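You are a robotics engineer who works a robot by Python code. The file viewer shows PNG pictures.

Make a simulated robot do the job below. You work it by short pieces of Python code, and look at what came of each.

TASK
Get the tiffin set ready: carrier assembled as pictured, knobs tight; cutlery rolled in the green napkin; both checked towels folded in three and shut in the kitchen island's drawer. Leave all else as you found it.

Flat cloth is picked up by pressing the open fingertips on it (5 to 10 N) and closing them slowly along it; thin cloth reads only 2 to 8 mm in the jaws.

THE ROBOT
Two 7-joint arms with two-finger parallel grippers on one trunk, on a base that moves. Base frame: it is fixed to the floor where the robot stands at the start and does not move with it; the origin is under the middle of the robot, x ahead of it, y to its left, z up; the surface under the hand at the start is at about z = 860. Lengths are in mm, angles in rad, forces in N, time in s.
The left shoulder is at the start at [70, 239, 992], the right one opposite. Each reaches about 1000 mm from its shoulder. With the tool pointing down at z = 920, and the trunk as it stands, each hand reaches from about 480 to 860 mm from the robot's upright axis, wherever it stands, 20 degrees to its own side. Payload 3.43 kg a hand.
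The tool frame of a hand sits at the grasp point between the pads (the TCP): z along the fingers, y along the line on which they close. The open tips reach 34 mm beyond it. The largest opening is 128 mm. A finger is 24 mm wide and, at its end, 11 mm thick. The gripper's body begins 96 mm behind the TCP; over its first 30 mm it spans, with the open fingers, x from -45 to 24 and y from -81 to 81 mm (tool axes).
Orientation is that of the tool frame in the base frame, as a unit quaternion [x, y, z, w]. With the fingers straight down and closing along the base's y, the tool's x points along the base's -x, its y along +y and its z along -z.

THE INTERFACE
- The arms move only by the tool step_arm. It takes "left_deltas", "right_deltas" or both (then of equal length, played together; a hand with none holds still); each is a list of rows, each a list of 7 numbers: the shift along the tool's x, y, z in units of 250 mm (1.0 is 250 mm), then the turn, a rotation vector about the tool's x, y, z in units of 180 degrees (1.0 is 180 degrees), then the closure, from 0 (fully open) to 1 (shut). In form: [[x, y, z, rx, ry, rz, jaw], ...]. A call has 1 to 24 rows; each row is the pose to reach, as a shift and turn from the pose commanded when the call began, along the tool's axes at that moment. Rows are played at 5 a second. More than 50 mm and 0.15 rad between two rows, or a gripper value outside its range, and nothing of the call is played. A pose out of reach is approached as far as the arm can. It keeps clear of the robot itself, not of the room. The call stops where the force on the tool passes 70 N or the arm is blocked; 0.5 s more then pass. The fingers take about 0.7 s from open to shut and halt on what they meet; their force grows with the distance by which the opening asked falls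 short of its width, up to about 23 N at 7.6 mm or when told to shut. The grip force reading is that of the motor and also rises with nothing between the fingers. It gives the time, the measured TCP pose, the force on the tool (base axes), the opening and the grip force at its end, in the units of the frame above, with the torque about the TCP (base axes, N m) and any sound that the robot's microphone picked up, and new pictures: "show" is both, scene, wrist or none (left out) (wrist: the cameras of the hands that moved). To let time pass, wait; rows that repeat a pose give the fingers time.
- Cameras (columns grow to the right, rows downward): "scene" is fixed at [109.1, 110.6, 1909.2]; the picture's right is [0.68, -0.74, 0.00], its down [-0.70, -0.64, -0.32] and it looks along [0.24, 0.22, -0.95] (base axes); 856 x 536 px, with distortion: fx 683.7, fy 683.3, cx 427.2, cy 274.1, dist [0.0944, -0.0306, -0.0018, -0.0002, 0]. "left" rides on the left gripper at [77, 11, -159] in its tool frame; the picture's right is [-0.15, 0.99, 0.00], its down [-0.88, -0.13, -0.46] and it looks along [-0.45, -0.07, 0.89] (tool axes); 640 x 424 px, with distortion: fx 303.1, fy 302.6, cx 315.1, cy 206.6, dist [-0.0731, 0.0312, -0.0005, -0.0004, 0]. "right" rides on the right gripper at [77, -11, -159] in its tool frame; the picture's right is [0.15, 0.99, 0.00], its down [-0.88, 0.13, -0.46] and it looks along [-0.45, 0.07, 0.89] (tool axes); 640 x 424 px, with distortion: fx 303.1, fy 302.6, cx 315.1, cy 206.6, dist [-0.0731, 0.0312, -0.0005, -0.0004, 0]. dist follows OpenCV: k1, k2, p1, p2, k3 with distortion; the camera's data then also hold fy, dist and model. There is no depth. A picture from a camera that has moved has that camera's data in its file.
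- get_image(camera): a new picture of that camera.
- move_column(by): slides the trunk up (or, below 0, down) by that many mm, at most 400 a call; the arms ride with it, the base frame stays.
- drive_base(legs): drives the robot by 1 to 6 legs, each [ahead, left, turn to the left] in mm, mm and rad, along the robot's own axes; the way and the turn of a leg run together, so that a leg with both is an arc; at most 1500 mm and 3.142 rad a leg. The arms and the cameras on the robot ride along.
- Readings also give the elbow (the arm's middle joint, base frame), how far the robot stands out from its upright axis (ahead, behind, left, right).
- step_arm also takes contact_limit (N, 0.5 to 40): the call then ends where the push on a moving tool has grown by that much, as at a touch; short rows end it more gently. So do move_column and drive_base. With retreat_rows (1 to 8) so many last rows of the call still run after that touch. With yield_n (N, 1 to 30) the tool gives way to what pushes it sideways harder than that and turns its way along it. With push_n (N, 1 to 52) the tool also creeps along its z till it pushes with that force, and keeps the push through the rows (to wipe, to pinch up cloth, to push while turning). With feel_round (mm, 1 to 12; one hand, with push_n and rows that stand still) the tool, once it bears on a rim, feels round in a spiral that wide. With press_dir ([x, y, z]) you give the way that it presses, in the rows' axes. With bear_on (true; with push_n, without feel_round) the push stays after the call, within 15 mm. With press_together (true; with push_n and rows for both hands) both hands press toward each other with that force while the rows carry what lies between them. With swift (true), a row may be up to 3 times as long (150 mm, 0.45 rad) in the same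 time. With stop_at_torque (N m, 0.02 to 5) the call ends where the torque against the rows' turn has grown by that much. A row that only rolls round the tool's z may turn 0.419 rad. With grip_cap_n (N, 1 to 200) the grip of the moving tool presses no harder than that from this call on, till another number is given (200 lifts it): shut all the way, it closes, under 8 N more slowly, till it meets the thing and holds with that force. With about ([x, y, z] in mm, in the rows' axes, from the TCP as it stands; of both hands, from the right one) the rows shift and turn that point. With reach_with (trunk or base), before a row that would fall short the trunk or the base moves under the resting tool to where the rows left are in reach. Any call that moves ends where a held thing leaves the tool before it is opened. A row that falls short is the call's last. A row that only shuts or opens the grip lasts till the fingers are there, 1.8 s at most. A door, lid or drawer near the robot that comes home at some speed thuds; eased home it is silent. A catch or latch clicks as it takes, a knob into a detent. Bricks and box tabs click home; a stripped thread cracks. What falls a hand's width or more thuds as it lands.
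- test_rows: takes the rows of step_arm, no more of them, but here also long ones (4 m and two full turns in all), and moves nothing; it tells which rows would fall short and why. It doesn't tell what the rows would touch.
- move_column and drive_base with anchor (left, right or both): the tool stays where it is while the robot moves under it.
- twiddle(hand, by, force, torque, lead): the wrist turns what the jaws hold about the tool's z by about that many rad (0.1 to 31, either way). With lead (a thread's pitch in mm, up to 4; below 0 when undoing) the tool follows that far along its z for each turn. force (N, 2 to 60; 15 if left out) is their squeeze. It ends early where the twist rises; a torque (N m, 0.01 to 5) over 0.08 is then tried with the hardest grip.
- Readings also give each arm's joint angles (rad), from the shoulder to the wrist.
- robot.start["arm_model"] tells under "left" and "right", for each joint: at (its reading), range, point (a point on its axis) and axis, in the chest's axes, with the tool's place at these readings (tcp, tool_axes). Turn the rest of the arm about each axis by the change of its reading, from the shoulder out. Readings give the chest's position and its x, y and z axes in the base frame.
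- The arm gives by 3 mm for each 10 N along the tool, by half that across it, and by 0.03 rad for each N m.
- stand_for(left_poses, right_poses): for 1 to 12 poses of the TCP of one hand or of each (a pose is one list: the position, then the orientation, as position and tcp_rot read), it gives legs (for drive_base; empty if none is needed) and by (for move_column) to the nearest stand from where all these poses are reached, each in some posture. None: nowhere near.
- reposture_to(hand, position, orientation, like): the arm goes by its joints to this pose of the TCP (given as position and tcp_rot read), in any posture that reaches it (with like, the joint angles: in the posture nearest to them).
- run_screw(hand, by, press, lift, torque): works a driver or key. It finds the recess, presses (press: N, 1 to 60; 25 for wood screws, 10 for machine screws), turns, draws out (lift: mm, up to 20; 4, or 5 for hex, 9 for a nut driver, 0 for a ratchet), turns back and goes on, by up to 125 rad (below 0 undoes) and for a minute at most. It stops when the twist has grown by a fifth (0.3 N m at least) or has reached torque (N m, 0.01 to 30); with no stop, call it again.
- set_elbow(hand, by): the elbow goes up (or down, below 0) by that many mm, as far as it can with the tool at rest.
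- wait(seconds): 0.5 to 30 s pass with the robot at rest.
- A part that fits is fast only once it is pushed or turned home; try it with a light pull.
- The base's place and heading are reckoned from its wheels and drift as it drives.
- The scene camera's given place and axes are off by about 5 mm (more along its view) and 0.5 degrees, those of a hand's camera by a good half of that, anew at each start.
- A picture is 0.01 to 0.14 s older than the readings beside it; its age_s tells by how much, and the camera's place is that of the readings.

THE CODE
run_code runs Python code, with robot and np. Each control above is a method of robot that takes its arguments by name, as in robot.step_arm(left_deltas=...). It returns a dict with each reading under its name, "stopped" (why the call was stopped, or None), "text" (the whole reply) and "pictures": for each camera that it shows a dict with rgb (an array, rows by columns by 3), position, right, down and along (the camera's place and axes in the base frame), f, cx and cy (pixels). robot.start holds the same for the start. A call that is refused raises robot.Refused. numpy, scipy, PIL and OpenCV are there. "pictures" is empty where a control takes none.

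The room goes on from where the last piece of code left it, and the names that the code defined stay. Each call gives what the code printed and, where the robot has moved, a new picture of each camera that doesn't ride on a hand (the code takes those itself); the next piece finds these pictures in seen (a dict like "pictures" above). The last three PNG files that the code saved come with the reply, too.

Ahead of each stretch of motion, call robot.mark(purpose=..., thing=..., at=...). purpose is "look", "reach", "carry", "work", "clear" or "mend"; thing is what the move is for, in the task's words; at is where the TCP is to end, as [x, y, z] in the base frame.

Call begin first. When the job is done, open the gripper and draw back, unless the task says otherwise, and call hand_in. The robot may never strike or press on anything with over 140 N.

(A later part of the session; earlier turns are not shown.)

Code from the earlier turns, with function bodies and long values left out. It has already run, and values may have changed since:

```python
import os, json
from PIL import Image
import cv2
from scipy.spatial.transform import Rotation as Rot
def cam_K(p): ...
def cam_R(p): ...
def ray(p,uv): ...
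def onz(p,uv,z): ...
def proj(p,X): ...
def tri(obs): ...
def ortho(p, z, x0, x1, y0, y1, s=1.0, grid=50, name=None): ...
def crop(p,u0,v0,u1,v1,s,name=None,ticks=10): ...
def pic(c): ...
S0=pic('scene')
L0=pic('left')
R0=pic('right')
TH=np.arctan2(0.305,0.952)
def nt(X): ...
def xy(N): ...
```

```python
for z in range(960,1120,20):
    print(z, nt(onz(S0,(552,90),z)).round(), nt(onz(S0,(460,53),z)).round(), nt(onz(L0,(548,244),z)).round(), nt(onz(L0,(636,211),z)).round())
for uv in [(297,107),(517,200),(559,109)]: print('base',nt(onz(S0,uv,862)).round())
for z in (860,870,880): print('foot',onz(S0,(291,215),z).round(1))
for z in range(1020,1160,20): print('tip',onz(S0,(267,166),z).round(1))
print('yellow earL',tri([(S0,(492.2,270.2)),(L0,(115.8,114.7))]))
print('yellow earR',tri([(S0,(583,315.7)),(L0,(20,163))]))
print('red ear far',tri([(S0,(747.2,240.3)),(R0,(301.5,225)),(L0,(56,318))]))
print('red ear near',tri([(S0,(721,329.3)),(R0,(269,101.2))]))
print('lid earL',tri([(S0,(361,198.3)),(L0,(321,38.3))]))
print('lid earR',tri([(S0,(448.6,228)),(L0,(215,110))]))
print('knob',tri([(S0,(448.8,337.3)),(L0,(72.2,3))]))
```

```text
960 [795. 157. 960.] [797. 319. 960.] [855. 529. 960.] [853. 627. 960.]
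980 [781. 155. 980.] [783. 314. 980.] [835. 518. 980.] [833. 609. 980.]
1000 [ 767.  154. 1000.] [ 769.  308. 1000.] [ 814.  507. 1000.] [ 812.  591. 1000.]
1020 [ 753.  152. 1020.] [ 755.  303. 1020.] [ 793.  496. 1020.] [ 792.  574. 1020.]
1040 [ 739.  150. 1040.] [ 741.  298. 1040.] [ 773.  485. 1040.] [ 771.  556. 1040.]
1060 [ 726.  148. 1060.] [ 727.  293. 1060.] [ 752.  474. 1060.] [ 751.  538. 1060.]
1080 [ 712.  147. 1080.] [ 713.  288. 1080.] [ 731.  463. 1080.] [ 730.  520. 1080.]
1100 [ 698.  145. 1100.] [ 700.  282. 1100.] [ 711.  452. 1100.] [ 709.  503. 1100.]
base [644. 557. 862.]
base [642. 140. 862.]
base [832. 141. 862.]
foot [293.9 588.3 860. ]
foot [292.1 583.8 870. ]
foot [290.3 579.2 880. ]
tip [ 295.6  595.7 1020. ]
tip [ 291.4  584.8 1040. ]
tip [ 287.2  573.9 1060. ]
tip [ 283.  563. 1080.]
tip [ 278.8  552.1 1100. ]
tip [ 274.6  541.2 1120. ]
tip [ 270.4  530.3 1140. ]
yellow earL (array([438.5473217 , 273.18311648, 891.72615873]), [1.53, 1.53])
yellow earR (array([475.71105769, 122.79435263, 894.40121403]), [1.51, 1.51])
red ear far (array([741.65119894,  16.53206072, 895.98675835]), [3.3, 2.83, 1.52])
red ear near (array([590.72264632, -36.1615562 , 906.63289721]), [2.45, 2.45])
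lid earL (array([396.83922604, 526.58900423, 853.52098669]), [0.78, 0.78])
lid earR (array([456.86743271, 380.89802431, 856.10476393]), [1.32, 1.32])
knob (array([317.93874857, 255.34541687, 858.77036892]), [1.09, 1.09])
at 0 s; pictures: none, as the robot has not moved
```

```python
from scipy.spatial.transform import Slerp
ST=dict(robot.start)
LOG=[]
def upd(r):
    for k,v in r.items():
        if k!='pictures': ST[k]=v
    LOG.append({k:v for k,v in r.items() if k!='pictures'})
    return r
def P(h): return np.array(ST[h+'_position'],float)
def RR(h): return Rot.from_quat(ST[h+'_tcp_rot'])
JAW={'left':0.,'right':0.}
def jw(mm): return float(np.clip(1-mm/128.,0,1))
DOWN=Rot.from_quat([0,1,0,0])
def ori(yaw_deg,pitch=0,roll=0):
    # yaw in the island frame; pitch>0: fingertips swing toward tool +x ; roll about tool x
    return Rot.from_euler('z',TH+np.radians(yaw_deg))*DOWN*Rot.from_euler('y',np.radians(pitch))*Rot.from_euler('x',np.radians(roll))
def W(n,t,z): return xy([n,t,z])
def path(h,wps,step=45.,rstep=0.135,smooth=0,start=None,ease=True):
    """wps: list of (pos,Rot,jaw); returns list of poses"""
    p0,r0,j0=start if start else (P(h),RR(h),JAW[h])
    Ps=[p0];Rs=[r0];Js=[j0]
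    for w in wps:
        p,r,j=w
        p=Ps[-1] if p is None else np.array(p,float); r=Rs[-1] if r is None else r; j=Js[-1] if j is None else j
        Ps.append(p);Rs.append(r);Js.append(j)
    dP=[];dQ=[];dJ=[]
    for i in range(len(Ps)-1):
        d=np.linalg.norm(Ps[i+1]-Ps[i]);a=(Rs[i].inv()*Rs[i+1]).magnitude()
        m=max(2,int(np.ceil(20*max(d/step,a/rstep,abs(Js[i+1]-Js[i])/0.35))))
        s=np.arange(1,m+1)/m
        dP.append(Ps[i]+s[:,None]*(Ps[i+1]-Ps[i]));dJ.append(Js[i]+s*(Js[i+1]-Js[i]))
        dQ.append((Rs[i]*Rot.from_rotvec(s[:,None]*(Rs[i].inv()*Rs[i+1]).as_rotvec())).as_quat())
    dP=np.vstack([Ps[0]]+dP);dJ=np.r_[Js[0],np.concatenate(dJ)];dQ=np.vstack([Rs[0].as_quat()]+dQ)
    for i in range(1,len(dQ)):
        if dQ[i]@dQ[i-1]<0: dQ[i]*=-1
    if smooth:
        k=int(smooth*20)
        def sm(A):
            A=A.reshape(len(A),-1);B=np.vstack([np.repeat(A[:1],k,0),A,np.repeat(A[-1:],k,0)])
            return np.stack([np.convolve(B[:,c],np.ones(k+1)/(k+1),'valid') for c in range(B.shape[1])],1)
        dP=sm(dP);dQ=sm(dQ);dJ=sm(dJ)[:,0]
    N=len(dP)-1;n=max(1,int(np.ceil(N/20.)))
    idx=np.round(np.arange(1,n+1)*N/n).astype(int)
    return [(dP[i],Rot.from_quat(dQ[i]),float(np.clip(dJ[i],0,1))) for i in idx]
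def rows_of(poses,p0,r0):
    return [list(map(float,np.r_[r0.inv().apply(p-p0)/250,(r0.inv()*r).as_rotvec()/np.pi,j])) for p,r,j in poses]
def status(hs=('left','right')):
    for h in hs:
        e=(Rot.from_euler('z',-TH)*RR(h)*DOWN.inv()).as_euler('ZYX',degrees=True)
        print(h,'nt',nt(P(h)).round(1),'ypr',e.round(1),'F',nt(ST[h+'_wrist_force']).round(1),'T',ST[h+'_ft_torque'],'open',ST[h+'_opening'],'grip',ST[h+'_grasp_force'],'q',ST[h+'_joint angles'],'elb',nt(ST[h+'_elbow']).round())
def extra(r):
    skip=('clock','left_','right_','trunk travel','robot x','stands out','chest ')
    t=[l for l in r['text'].split('\n') if not l.startswith(skip)]
    if t: print('  >>',' | '.join(t))
def play(left=None,right=None,show=None,quiet=False,**kw):
    L={'left':left,'right':right};L={h:list(v) for h,v in L.items() if v}
    n=max(len(v) for v in L.values())
    for h in L: L[h]+= [L[h][-1]]*(n-len(L[h]))
    nch=int(np.ceil(n/24));cuts=np.round(np.linspace(0,n,nch+1)).astype(int)
    base={h:(P(h),RR(h)) for h in L}
    for a,b in zip(cuts[:-1],cuts[1:]):
        args={h+'_deltas':rows_of(L[h][a:b],*base[h]) for h in L}
        if show and b==n: args['show']=show
        r=upd(robot.step_arm(**args,**kw))
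        for h in L: JAW[h]=L[h][b-1][2];base[h]=L[h][b-1][:2]
        extra(r)
        if r['stopped']: print('STOPPED',r['stopped']);break
    if not quiet: status(tuple(L))
    return r
def go(h,wps,step=45.,rstep=0.135,smooth=0,hold=0,**kw):
    ps=path(h,wps,step,rstep,smooth);ps+= [ps[-1]]*hold
    return play(**{h:ps},**kw)
def test(h,wps):
    p0,r0=P(h),RR(h)
    r=robot.test_rows(**{h+'_deltas':rows_of([(np.array(p),r,0.) for p,r,*_ in wps],p0,r0)})
    print(r['text'])
def mark(purpose,thing,at): robot.mark(purpose=purpose,thing=thing,at=[float(round(v,1)) for v in at])
def pose7(p,r): return [float(v) for v in np.r_[p,r.as_quat()]]
def save(p,name,s=2):
    im=Image.fromarray(p['rgb']); im.resize((int(im.width*s),int(im.height*s)),Image.LANCZOS).save(name)
status()
Rl=ori(-178,-20)
print(nt(Rl.as_matrix().T).round(2))
Rl2=ori(178,-20)
p1=W(622,332,1200)
for n in (780,800):
  print(robot.stand_for(left_poses=[pose7(W(n,345,1115),Rl)])['text'])
test('left',[(p1,ori(-18)),(W(700,340,1200),ori(-90)),(W(790,345,1180),ori(-150,-10)),(W(790,345,1115),Rl)])
test('left',[(p1,ori(-18)),(W(700,340,1200),ori(70)),(W(790,345,1180),ori(150,-10)),(W(790,345,1115),Rl2)])
```

```text
left nt [ 622.   331.8 1094.8] ypr [-17.8   0.   -0.1] F [0. 0. 0.] T [0.0, 0.0, 0.0] open 128.0 grip 0.0 q [2.747, 1.019, -2.328, 1.531, 2.091, -1.901, 0.374] elb [ 357.  507. 1209.]
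right nt [ 592.2 -169.8 1076.9] ypr [-17.8   0.1   0. ] F [0. 0. 0.] T [0.0, 0.0, 0.0] open 128.0 grip 0.1 q [2.238, 0.096, -1.819, 1.141, -0.902, 1.702, -2.136] elb [ 317. -363. 1251.]
[[ 0.94  0.03 -0.34]
 [ 0.03 -1.   -0.  ]
 [-0.34 -0.01 -0.94]]
legs: [[150.0, 75.0, 0.0]]
by: 100.0
legs: [[150.0, 150.0, 0.0]]
by: 100.0
left hand would fall short: row 3, 4 (row 3: joint 3, 6 at its end (1 is at the shoulder); short by 70.0 mm and 0.803 rad; the last pose is in reach with the trunk moved by 150.0 mm; with reach_with the robot looks for a place from which the rows are in reach)
left hand would fall short: row 3, 4 (row 3: joint 3, 6 at its end (1 is at the shoulder); short by 65.0 mm and 0.977 rad; the last pose is in reach with the trunk moved by 150.0 mm; with reach_with the robot looks for a place from which the rows are in reach)
at 0 s; pictures: scene
```

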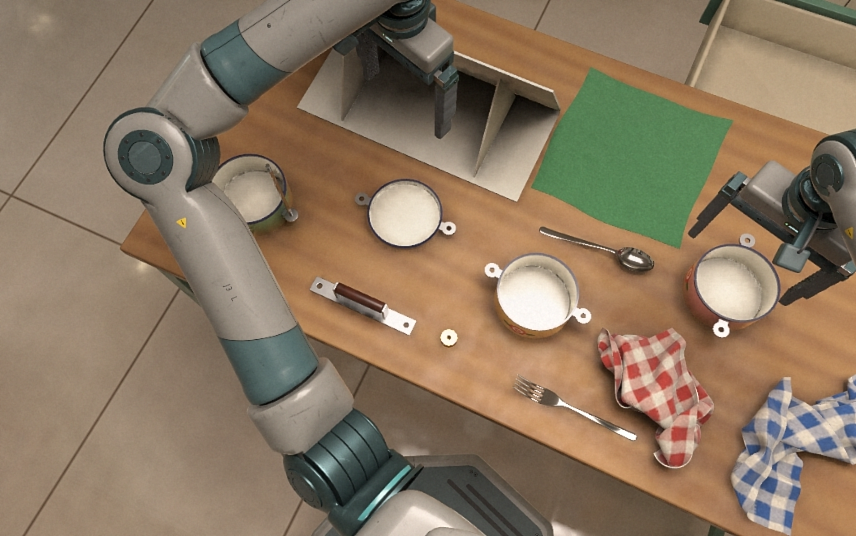

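```python
from scipy.optimize import least_squares
AM=robot.start['arm_model']
def rodr(a,t):
    K=np.array([[0,-a[2],a[1]],[a[2],0,-a[0]],[-a[1],a[0],0]]);return np.eye(3)+np.sin(t)*K+(1-np.cos(t))*K@K
_A={h:(np.array(AM[h]['at']),np.array(AM[h]['point']),np.array(AM[h]['axis'])/np.linalg.norm(AM[h]['axis'],axis=1,keepdims=True),np.array(AM[h]['tcp']),Rot.from_matrix(np.array(AM[h]['tool_axes']).T).as_matrix(),np.array(AM[h]['range'])) for h in AM}
def chest(): return np.array(ST['chest position'],float),np.array(ST['chest axes'],float).T
def chest_at(n,t,head_deg,z):
    return W(n,t,z),Rot.from_euler('z',TH+np.radians(head_deg)).as_matrix()
def fk(h,q,ch=None,jac=False):
    at,pt,ax,tcp,ta,rg=_A[h];cp,cR=ch if ch else chest()
    R=cR.copy();p=cp.copy();pts=[];axs=[]
    for i in range(7):
        pts.append(R@pt[i]+p);axs.append(R@ax[i])
        Ri=rodr(ax[i],q[i]-at[i]);p=p+R@(pt[i]-Ri@pt[i]);R=R@Ri
    T=R@tcp+p;pts=np.array(pts);axs=np.array(axs)
    if jac: return T,R@ta,pts,np.vstack([np.cross(axs,T-pts).T,axs.T*300])
    return T,R@ta,pts
def ik(h,p,r,q0,ch=None,it=60,center=0.0):
    rg=_A[h][5];q=np.array(q0,float);Rm=r.as_matrix();lo=rg[:,0]+.03;hi=rg[:,1]-.03
    for k in range(it):
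        T,R,_,J=fk(h,q,ch,True)
        e=np.r_[p-T,300*Rot.from_matrix(Rm@R.T).as_rotvec()]
        if np.linalg.norm(e)<.3 and (center==0 or k>15):break
        ec=e*min(1,80/max(np.linalg.norm(e),1e-9))
        free=np.ones(7,bool)
        for _ in range(3):
            Jf=J*free;Ji=Jf.T@np.linalg.inv(Jf@Jf.T+25*np.eye(6));dq=Ji@ec
            if center:
                u=(q-rg.mean(1))/((rg[:,1]-rg[:,0])/2)
                dq+=(np.eye(7)-Ji@Jf)@(-center*u**5*free)
            bad=((q+dq<lo)&(dq<0))|((q+dq>hi)&(dq>0))
            if not (bad&free).any():break
            free&=~bad
        q=np.clip(q+dq,lo,hi)
    T,R,_=fk(h,q,ch);e=np.r_[p-T,300*Rot.from_matrix(Rm@R.T).as_rotvec()]
    return q,float(np.linalg.norm(e))
def Q(h): return np.array(ST[h+'_joint angles'],float)
def sim(h,poses,q0=None,ch=None,every=3,center=0.1):
    q=Q(h) if q0 is None else q0;rg=_A[h][5];worst=0
    for i,(p,r,*_) in enumerate(poses):
        q,e=ik(h,p,r,q,ch,center=center);worst=max(worst,e)
        if every and (i%every==0 or i==len(poses)-1): print(i,q.round(2),'err',round(e,1),'marg',np.minimum(q-rg[:,0],rg[:,1]-q).min().round(2),'elb',nt(fk(h,q,ch)[2][3]).round())
    return q,worst
print(fk('left',Q('left'))[0],P('left'))
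for dz in (200,300):
  ch=chest();ch=(ch[0]+[0,0,dz],ch[1])
  st=(P('left')+[0,0,dz],RR('left'),0)
  for sg in (-1,1):
    print('dz',dz,sg)
    sim('left',path('left',[(W(740,340,1220),ori(-18+sg*90,-5),0),(W(790,340,1125),ori(sg*178,-20),0)],start=st),ch=ch,every=8)
```

```text
[ 486.85556527  503.54483592 1098.12468253] [ 491.1  505.8 1094.8]
dz 200 -1
0 [ 2.57  1.07 -2.09  1.5   2.   -1.98  0.27] err 0.0 marg 0.03 elb [ 382.  509. 1377.]
8 [ 2.24  1.04 -1.85  1.27  1.87 -1.94 -0.96] err 0.0 marg 0.07 elb [ 434.  484. 1336.]
16 [ 2.03  0.86 -1.9   0.83  1.93 -1.98 -2.27] err 0.0 marg 0.03 elb [ 495.  413. 1316.]
20 [ 1.96  0.77 -2.01  0.72  1.95 -1.98 -2.85] err 18.5 marg 0.03 elb [ 518.  378. 1302.]
dz 200 1
0 [ 2.57  1.07 -2.09  1.51  1.99 -1.98  0.54] err 0.0 marg 0.03 elb [ 382.  509. 1378.]
8 [ 2.29  1.03 -1.91  1.35  1.79 -1.94  1.47] err 0.0 marg 0.07 elb [ 432.  481. 1347.]
16 [ 2.14  0.88 -1.99  1.08  1.78 -1.94  2.36] err 0.0 marg 0.07 elb [ 478.  425. 1341.]
24 [ 1.91  0.58 -2.25  0.32  2.07 -1.98  2.94] err 30.0 marg 0.03 elb [ 546.  300. 1297.]
25 [ 1.83  0.5  -2.54  0.11  2.34 -1.98  2.94] err 42.5 marg 0.03 elb [ 558.  272. 1265.]
dz 300 -1
0 [ 2.54  1.09 -2.05  1.52  1.99 -1.98  0.28] err 0.0 marg 0.03 elb [ 384.  512. 1469.]
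8 [ 2.09  1.13 -1.78  1.41  1.81 -1.84 -0.91] err 0.0 marg 0.17 elb [ 431.  506. 1391.]
16 [ 1.82  0.96 -1.74  0.99  1.84 -1.86 -2.2 ] err 0.0 marg 0.15 elb [ 494.  441. 1355.]
20 [ 1.71  0.78 -1.73  0.66  1.76 -1.95 -2.9 ] err 0.0 marg 0.06 elb [ 534.  373. 1331.]
dz 300 1
0 [ 2.54  1.08 -2.06  1.53  1.98 -1.98  0.55] err 0.0 marg 0.03 elb [ 384.  512. 1470.]
8 [ 2.14  1.11 -1.84  1.48  1.73 -1.85  1.53] err 0.0 marg 0.16 elb [ 432.  502. 1402.]
16 [ 1.96  0.97 -1.89  1.23  1.7  -1.83  2.45] err 0.0 marg 0.18 elb [ 482.  450. 1383.]
24 [ 1.72  0.6  -1.95  0.3   1.85 -1.98  2.94] err 24.2 marg 0.03 elb [ 557.  301. 1333.]
25 [ 1.66  0.51 -1.95  0.07  1.85 -1.98  2.95] err 21.2 marg 0.03 elb [ 565.  264. 1313.]
at 0 s; pictures: none, as the robot has not moved
```

```python
mark('look','picture of the carrier',W(790,340,1125))
r=upd(robot.move_column(by=300));extra(r);status();print(ST['chest position'],ST['trunk travel left (down, up)'])
S1=pic('scene');L1=pic('left');R1=pic('right');print(S1['position'])
save(L1,'a.png');save(R1,'b.png')
test('left',[(W(740,340,1220),ori(-108,-5)),(W(790,340,1125),ori(-178,-20))])
```

```text
left nt [ 622.6  332.2 1393.4] ypr [-17.8   0.1  -0.1] F [ 0.   0.1 -0.6] T [-0.01, 0.0, -0.03] open 128.0 grip 0.1 q [2.747, 1.021, -2.328, 1.534, 2.091, -1.901, 0.375] elb [ 356.  508. 1508.]
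right nt [ 592.8 -170.  1376.3] ypr [-17.8   0.2  -0.1] F [ 0.2 -0.5 -0.1] T [0.05, 0.07, -0.01] open 128.0 grip 0.1 q [2.239, 0.098, -1.822, 1.143, -0.899, 1.702, -2.136] elb [ 316. -364. 1551.]
[4.9, 2.6, 1290.4] [-772.0, 168.0]
[ 109.1  110.6 1909.2]
every row is in reach
at 4 s; pictures: scene, a.png, b.png
```

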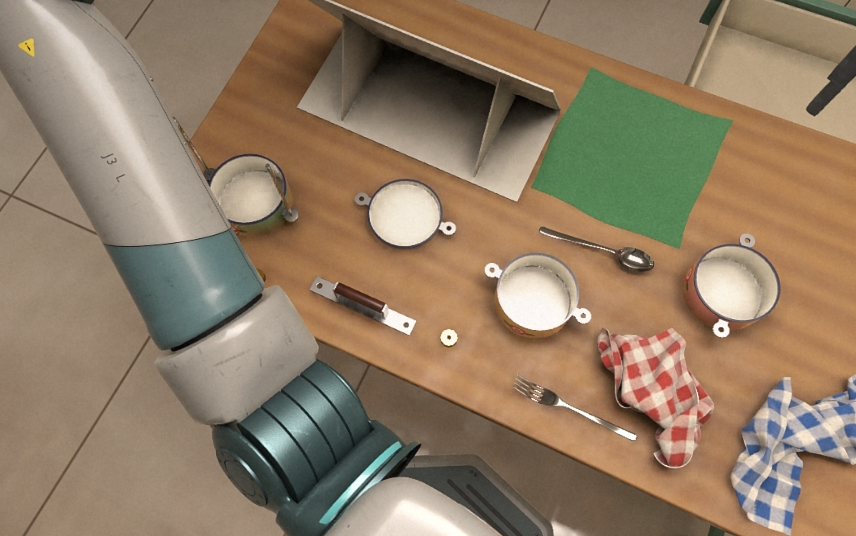

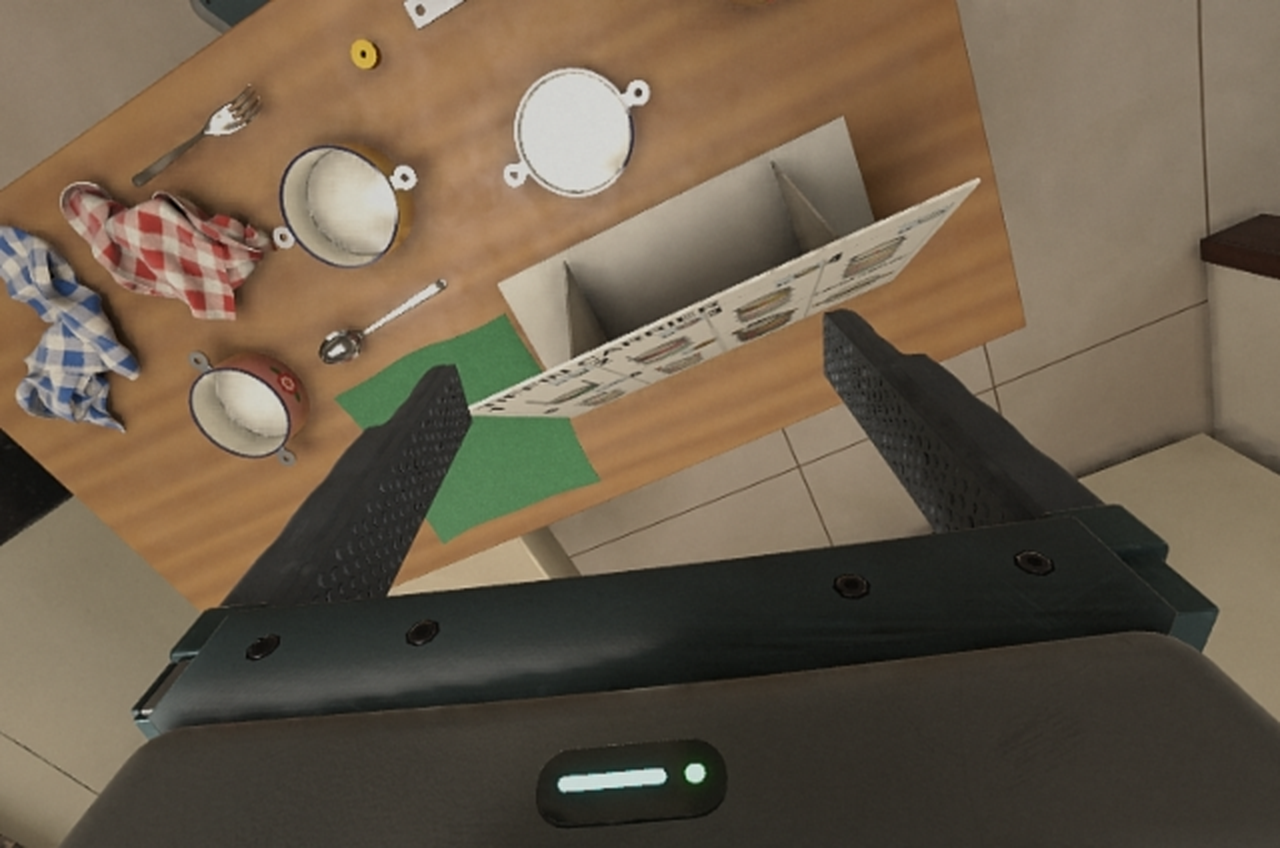

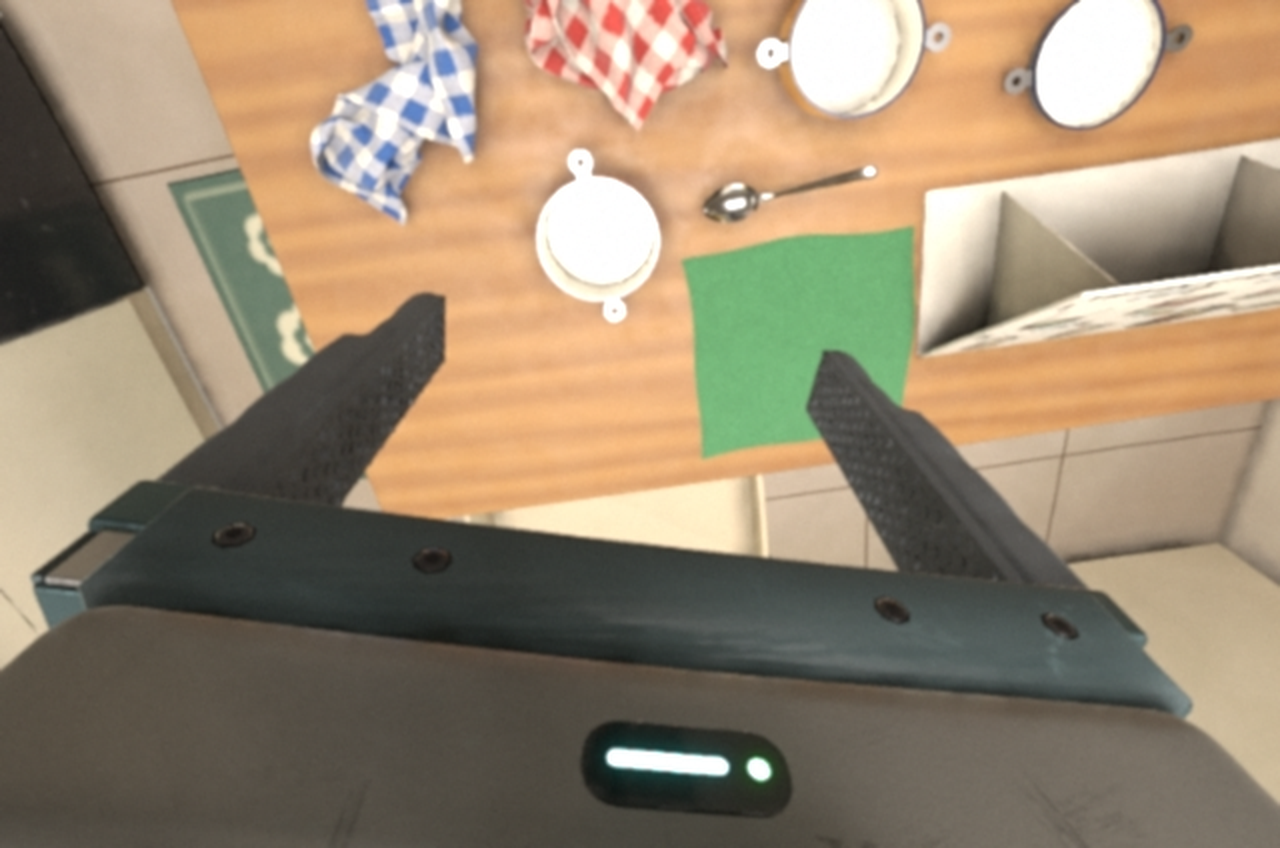

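```python
X,e=tri([(S1,(552,90)),(L1,(235,205)),(R1,(541,146))]);print('card top right',nt(X).round(),e)
for n,o in dict(napFR=[(S1,(732.5,120)),(L1,(221.5,272)),(R1,(351.5,228.5))],napNR=[(S1,(680,248)),(L1,(167.5,200)),(R1,(342,130)),(R0,(358.5,178)),(L0,(93.5,273))],napNL=[(S1,(531,187.5)),(L1,(252.5,157.5)),(R1,(456,113.5)),(R0,(550,151.5))],lidR=[(L1,(257.3,87.2)),(L0,(215,110)),(R1,(508,40.3))],lidL=[(L1,(318.5,46.5)),(L0,(321,38.3)),(R1,(590,19))]).items():
    X,e=tri(o);print(n,nt(X).round(1),e)
for n,p,uv in [('corner',L1,(603,216)),('corner',R1,(611,271)),('r1',R1,(72,143)),('r2',R1,(2,12)),('r3',R1,(108,212))]: print(n,nt(onz(p,uv,0)).round())
mark('look','picture of the carrier',W(790,345,1130))
r=go('left',[(W(740,345,1250),ori(-108,-5),0),(W(790,345,1135),ori(-178,-20),0)],smooth=3,show='wrist')
C1=r['pictures']['left'];save(C1,'a.png',2.5)
```

```text
card top right [ 689.  148. 1111.] [4.34, 4.43, 4.95]
napFR [ 939.6 -134.1  854.4] [3.5, 3.63, 3.36]
napNR [ 679.4 -127.1  853.8] [6.28, 5.39, 3.39, 4.63, 2.55]
napNL [680.5 131.1 853.8] [4.13, 5.51, 0.1, 3.68]
lidR [551.2 226.2 865.5] [2.35, 1.15, 3.46]
lidL [538.5 378.8 867.2] [2.41, 1.02, 3.23]
corner [2091. 1558.    0.]
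corner [2085. 1586.    0.]
r1 [  703. -1500.     0.]
r2 [  113. -1492.     0.]
r3 [ 1124. -1500.     0.]
  >> left joints allow a turn about the tool's z of: [0.0, -5.934]
left nt [ 788.5  344.9 1138.3] ypr [-1.779e+02 -1.980e+01 -1.000e-01] F [-0.1 -0.3 -0.6] T [0.02, 0.02, -0.03] open 128.0 grip 0.2 q [1.855, 0.787, -2.07, 0.724, 1.998, -1.864, -2.904] elb [ 525.  381. 1367.]
at 11 s; pictures: scene, a.png
```

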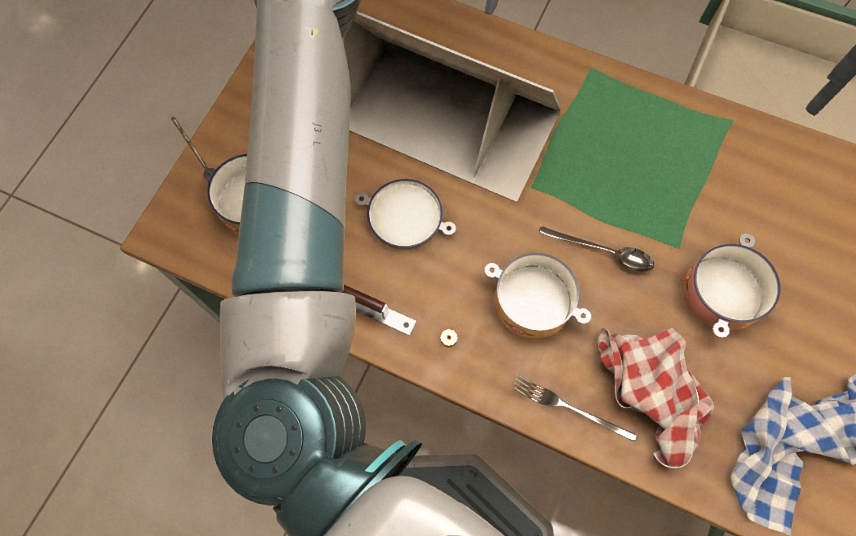

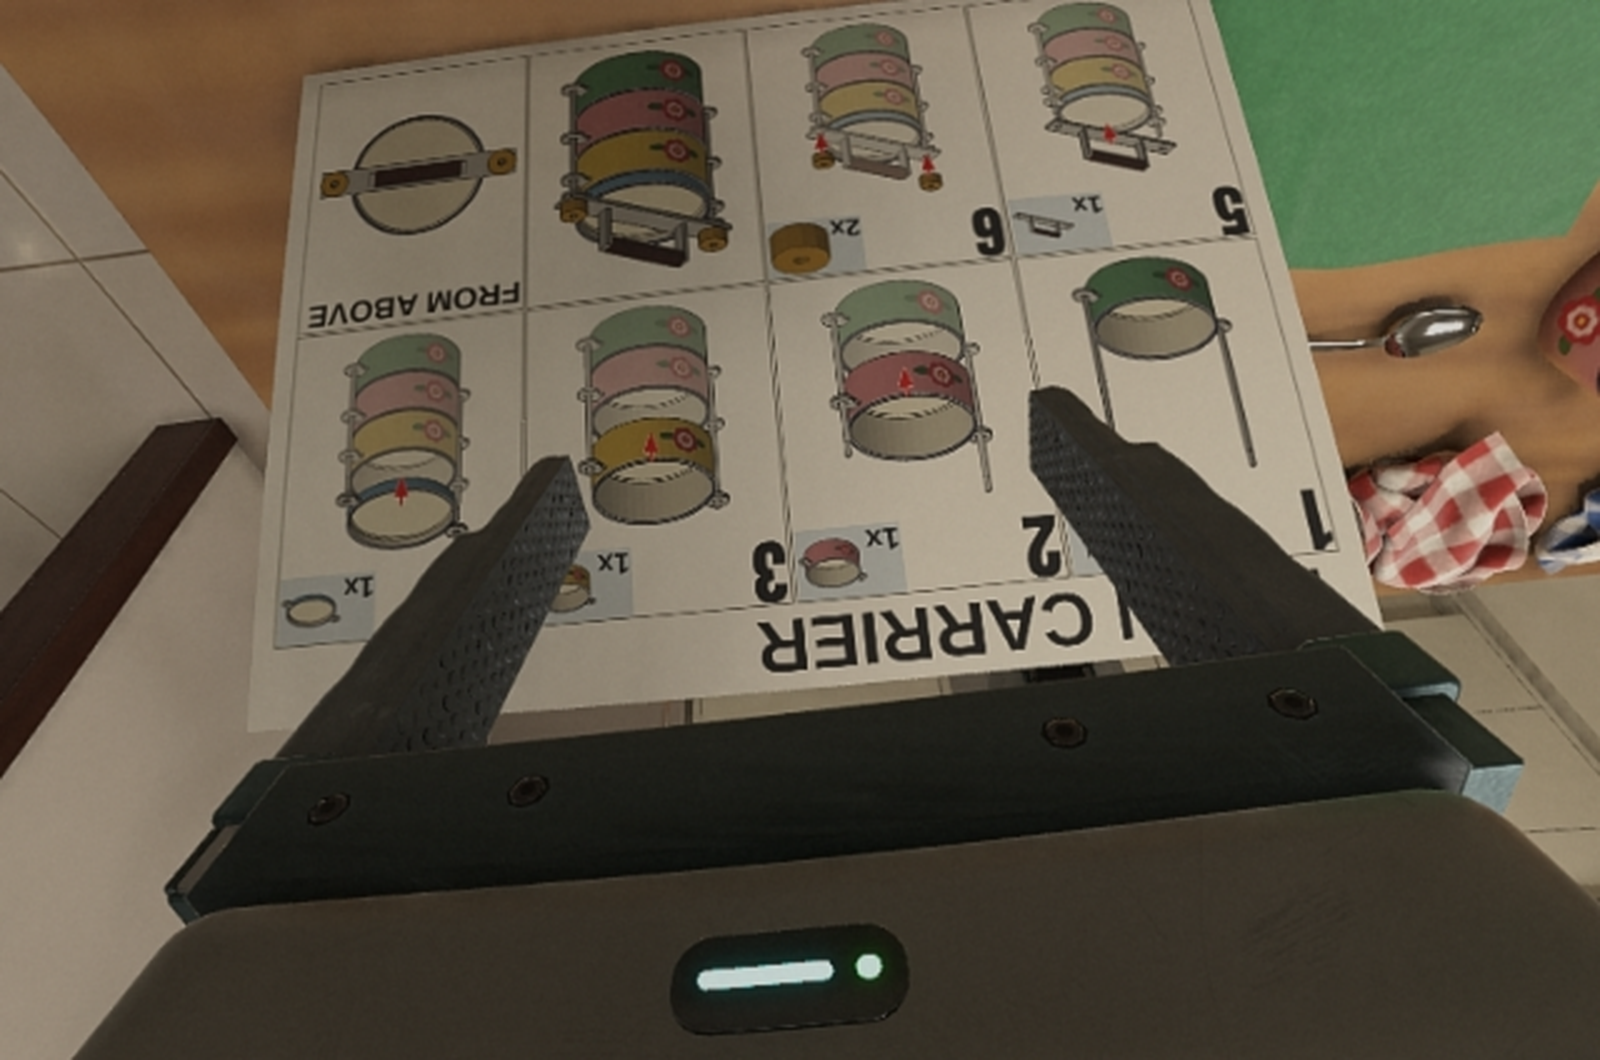

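```python
def avgpic(c,n=4):
    ps=[pic(c) for _ in range(n)];p=dict(ps[0]);p['rgb']=np.mean([q['rgb'].astype(float) for q in ps],0).round().astype(np.uint8);return p
C1=avgpic('left',5)
def warp(p,O,U,V,w,h,s):
    a,b=np.meshgrid((np.arange(int(w*s))+.5)/s,(np.arange(int(h*s))+.5)/s)
    X=O+a[...,None]*U+b[...,None]*V
    uv=proj(p,X.reshape(-1,3)).astype(np.float32).reshape(a.shape+(2,))
    return cv2.remap(p['rgb'],uv[...,0],uv[...,1],cv2.INTER_LANCZOS4)
O=W(689,135,1111);V=W(832-689,0,857-1111);V/=np.linalg.norm(V)
im=warp(C1,O,W(0,1,0),V,430,305,4.2)
im=np.clip(im.astype(float)*1.6,0,255).astype(np.uint8)
Image.fromarray(im).save('card.png')
Image.fromarray(im[600:,850:]).resize((1700,1210),Image.LANCZOS).save('card2.png')
```

```text
at 11 s; pictures: card.png, card2.png
```

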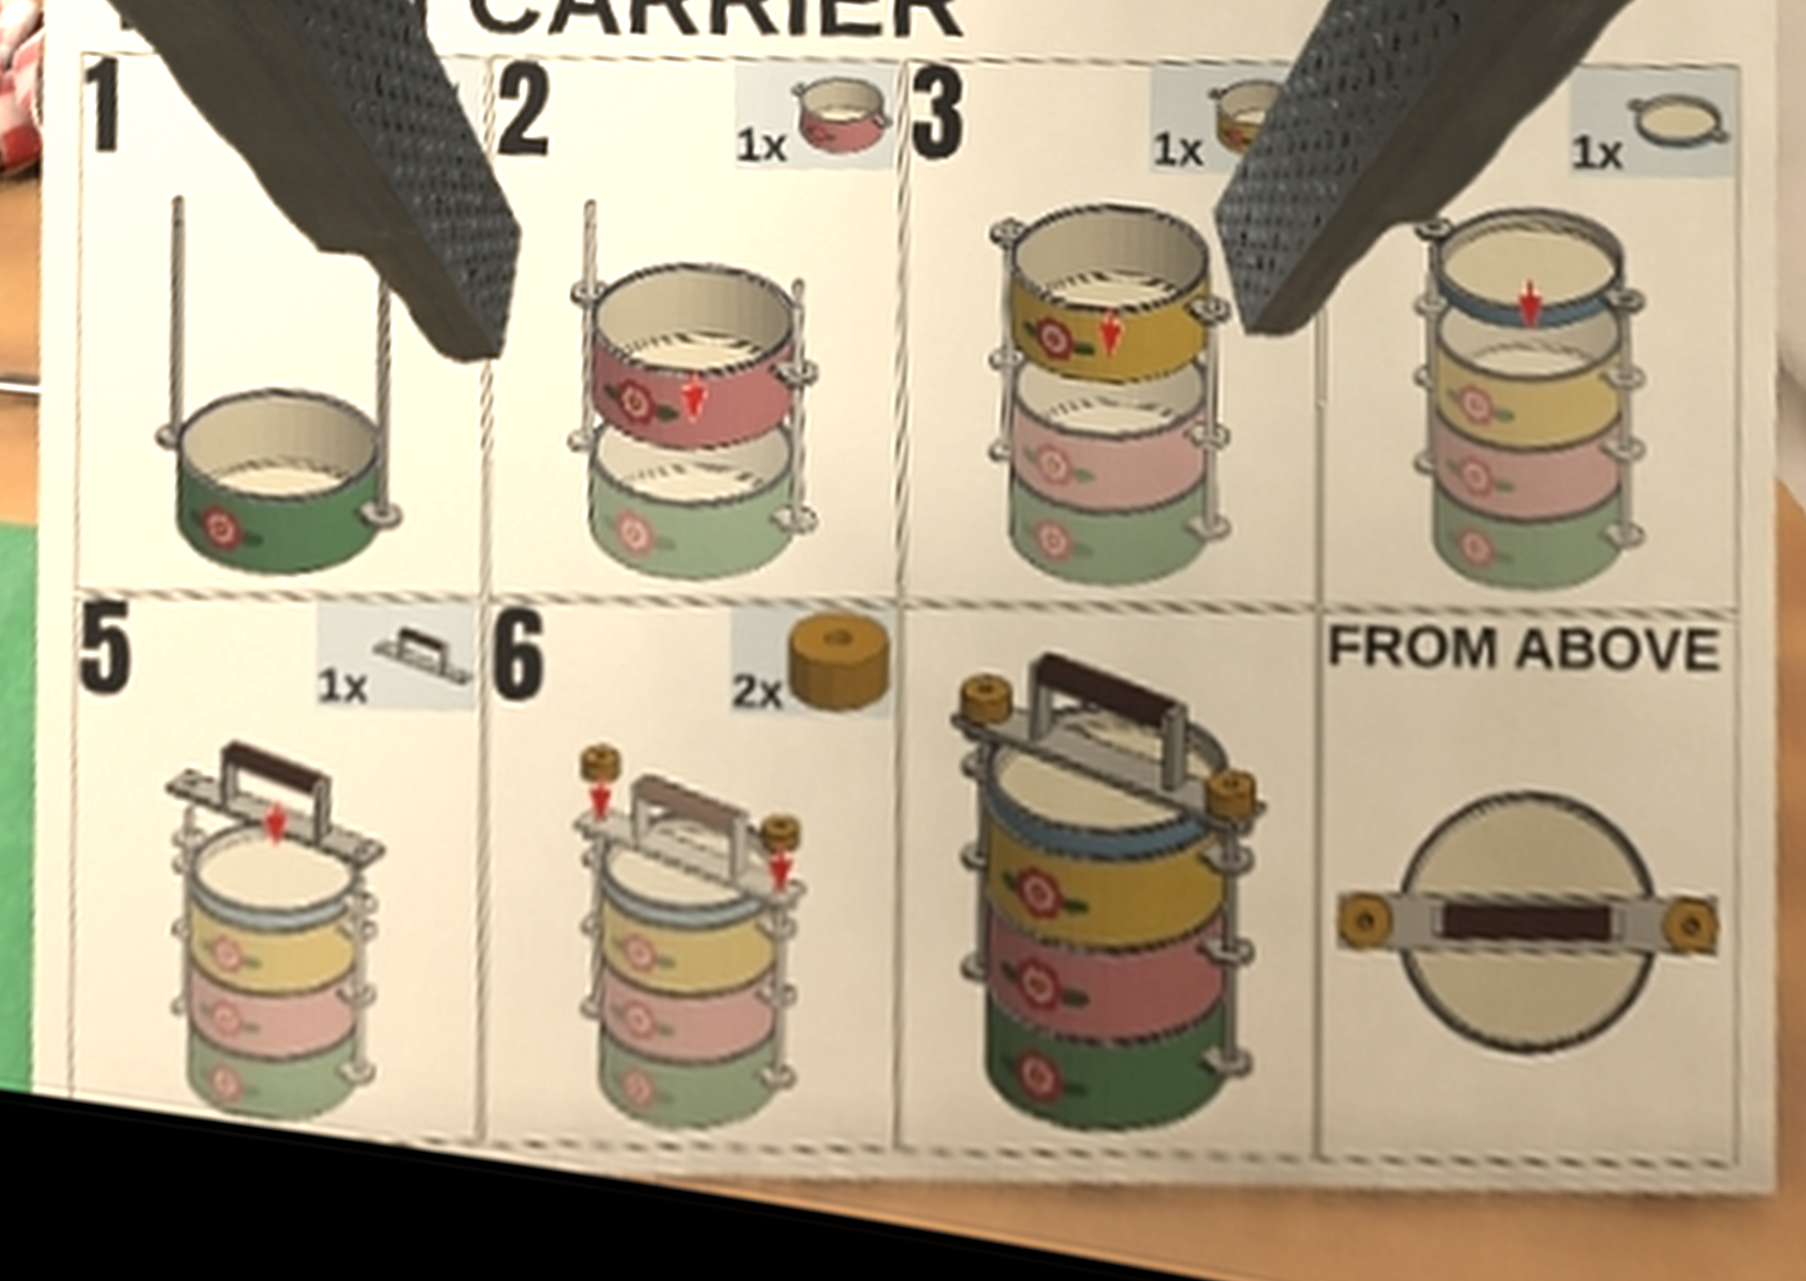

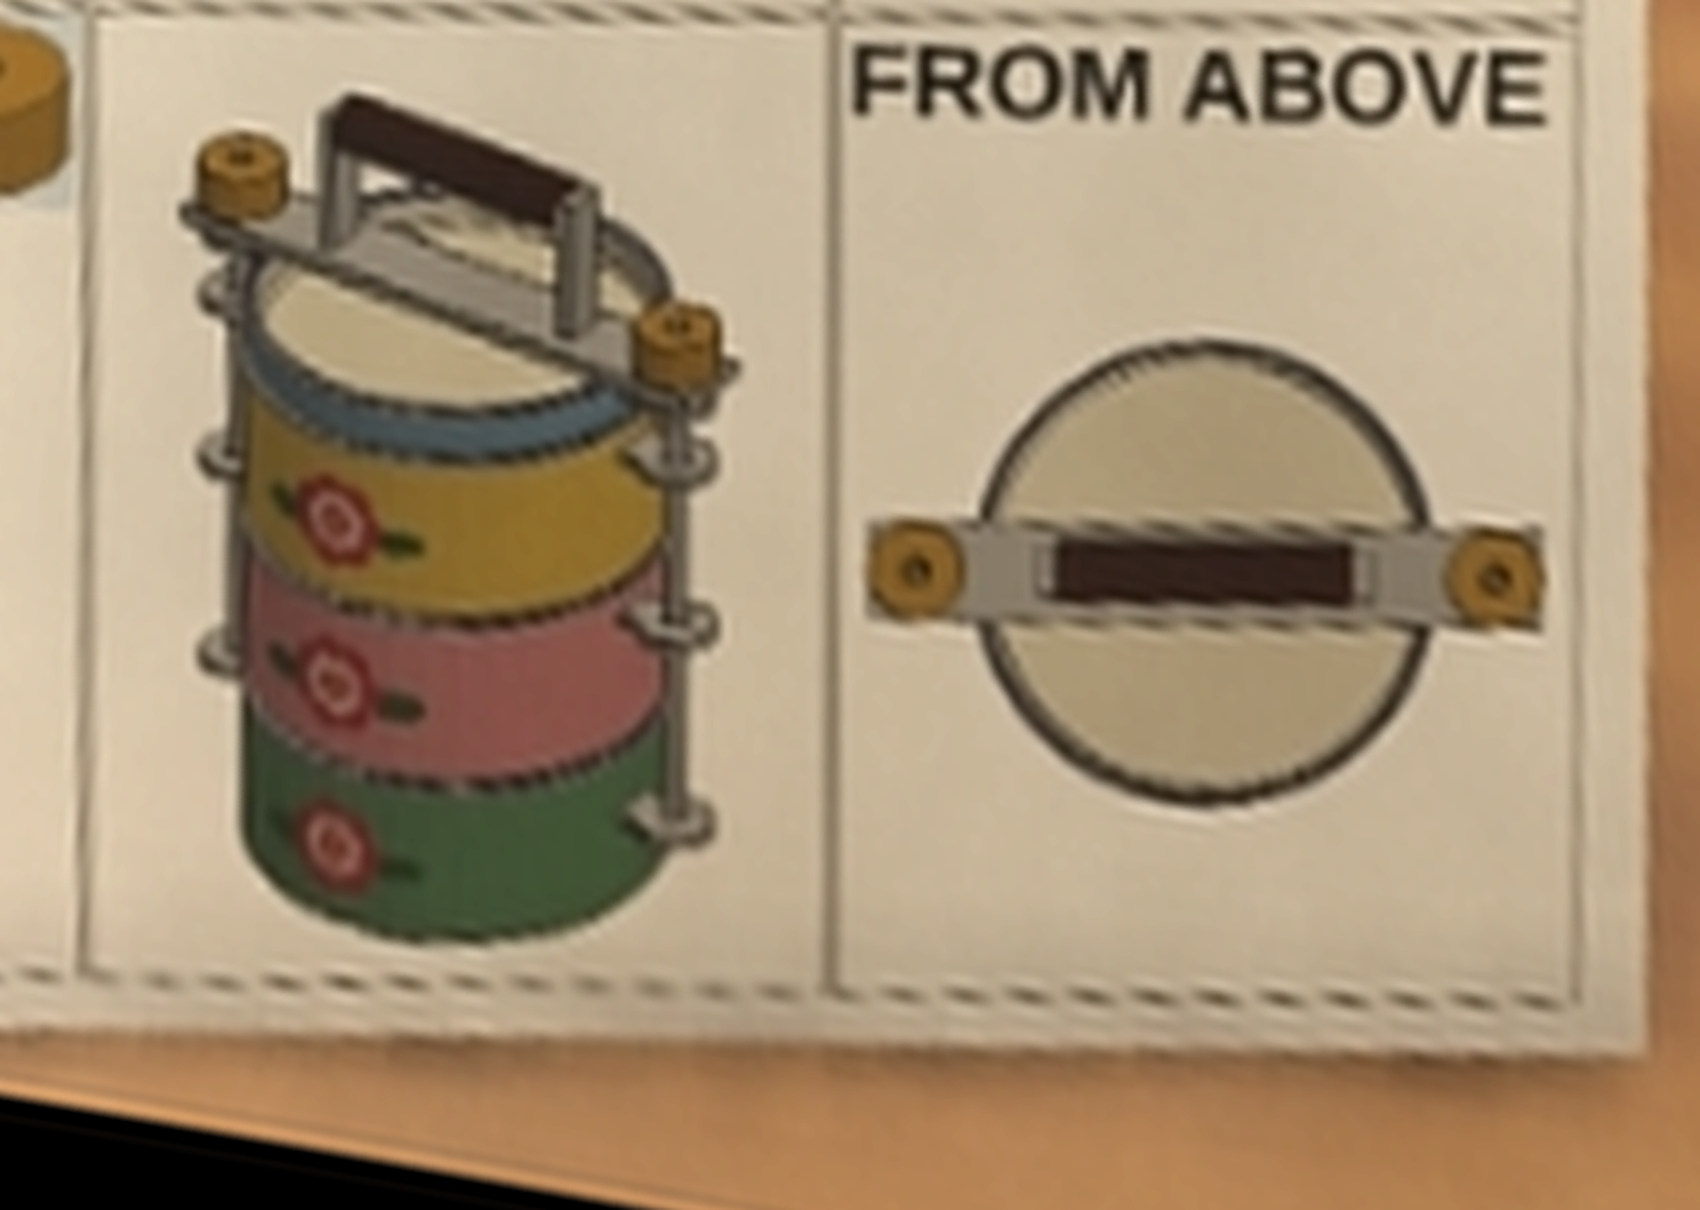

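```python
S2=avgpic('scene',3)
crop(C1,430,150,640,400,5,'a.png')
crop(S1,150,100,330,300,6,'b.png')
for uv in [(584,238),(636,292)]: print(nt(onz(C1,uv,0)).round())
for uv in [(0,0),(0,535),(300,535),(100,535)]: print('floor',nt(onz(S1,uv,0)).round())
for z in (893,898):
    print('ears',nt(onz(S1,(291,215),z)).round(1),nt(onz(S2,(208,174),z)).round(1))
for z in (1040,1050,1060,1070):
    print('tips',nt(onz(S1,(267,166),z)).round(1),nt(onz(S2,(173.5,118.5),z)).round(1))
print('knob2',nt(onz(S1,(260,275),865)).round())
```

```text
[-1097. -1611.     0.]
[-2236. -2778.     0.]
floor [ 994. 2001.   -0.]
floor [-361. 1029.    0.]
floor [-58. 343.   0.]
floor [-263.  804.    0.]
ears [449.2 458.1 893. ] [456.2 613.9 893. ]
ears [447.7 456.2 898. ] [454.7 611.3 898. ]
tips [ 456.  468. 1040.] [ 465.4  623.3 1040. ]
tips [ 452.3  463.5 1050. ] [ 461.6  617.  1050. ]
tips [ 448.6  458.9 1060. ] [ 457.9  610.6 1060. ]
tips [ 445.   454.4 1070. ] [ 454.1  604.3 1070. ]
knob2 [345. 463. 865.]
at 11 s; pictures: a.png, b.png
```

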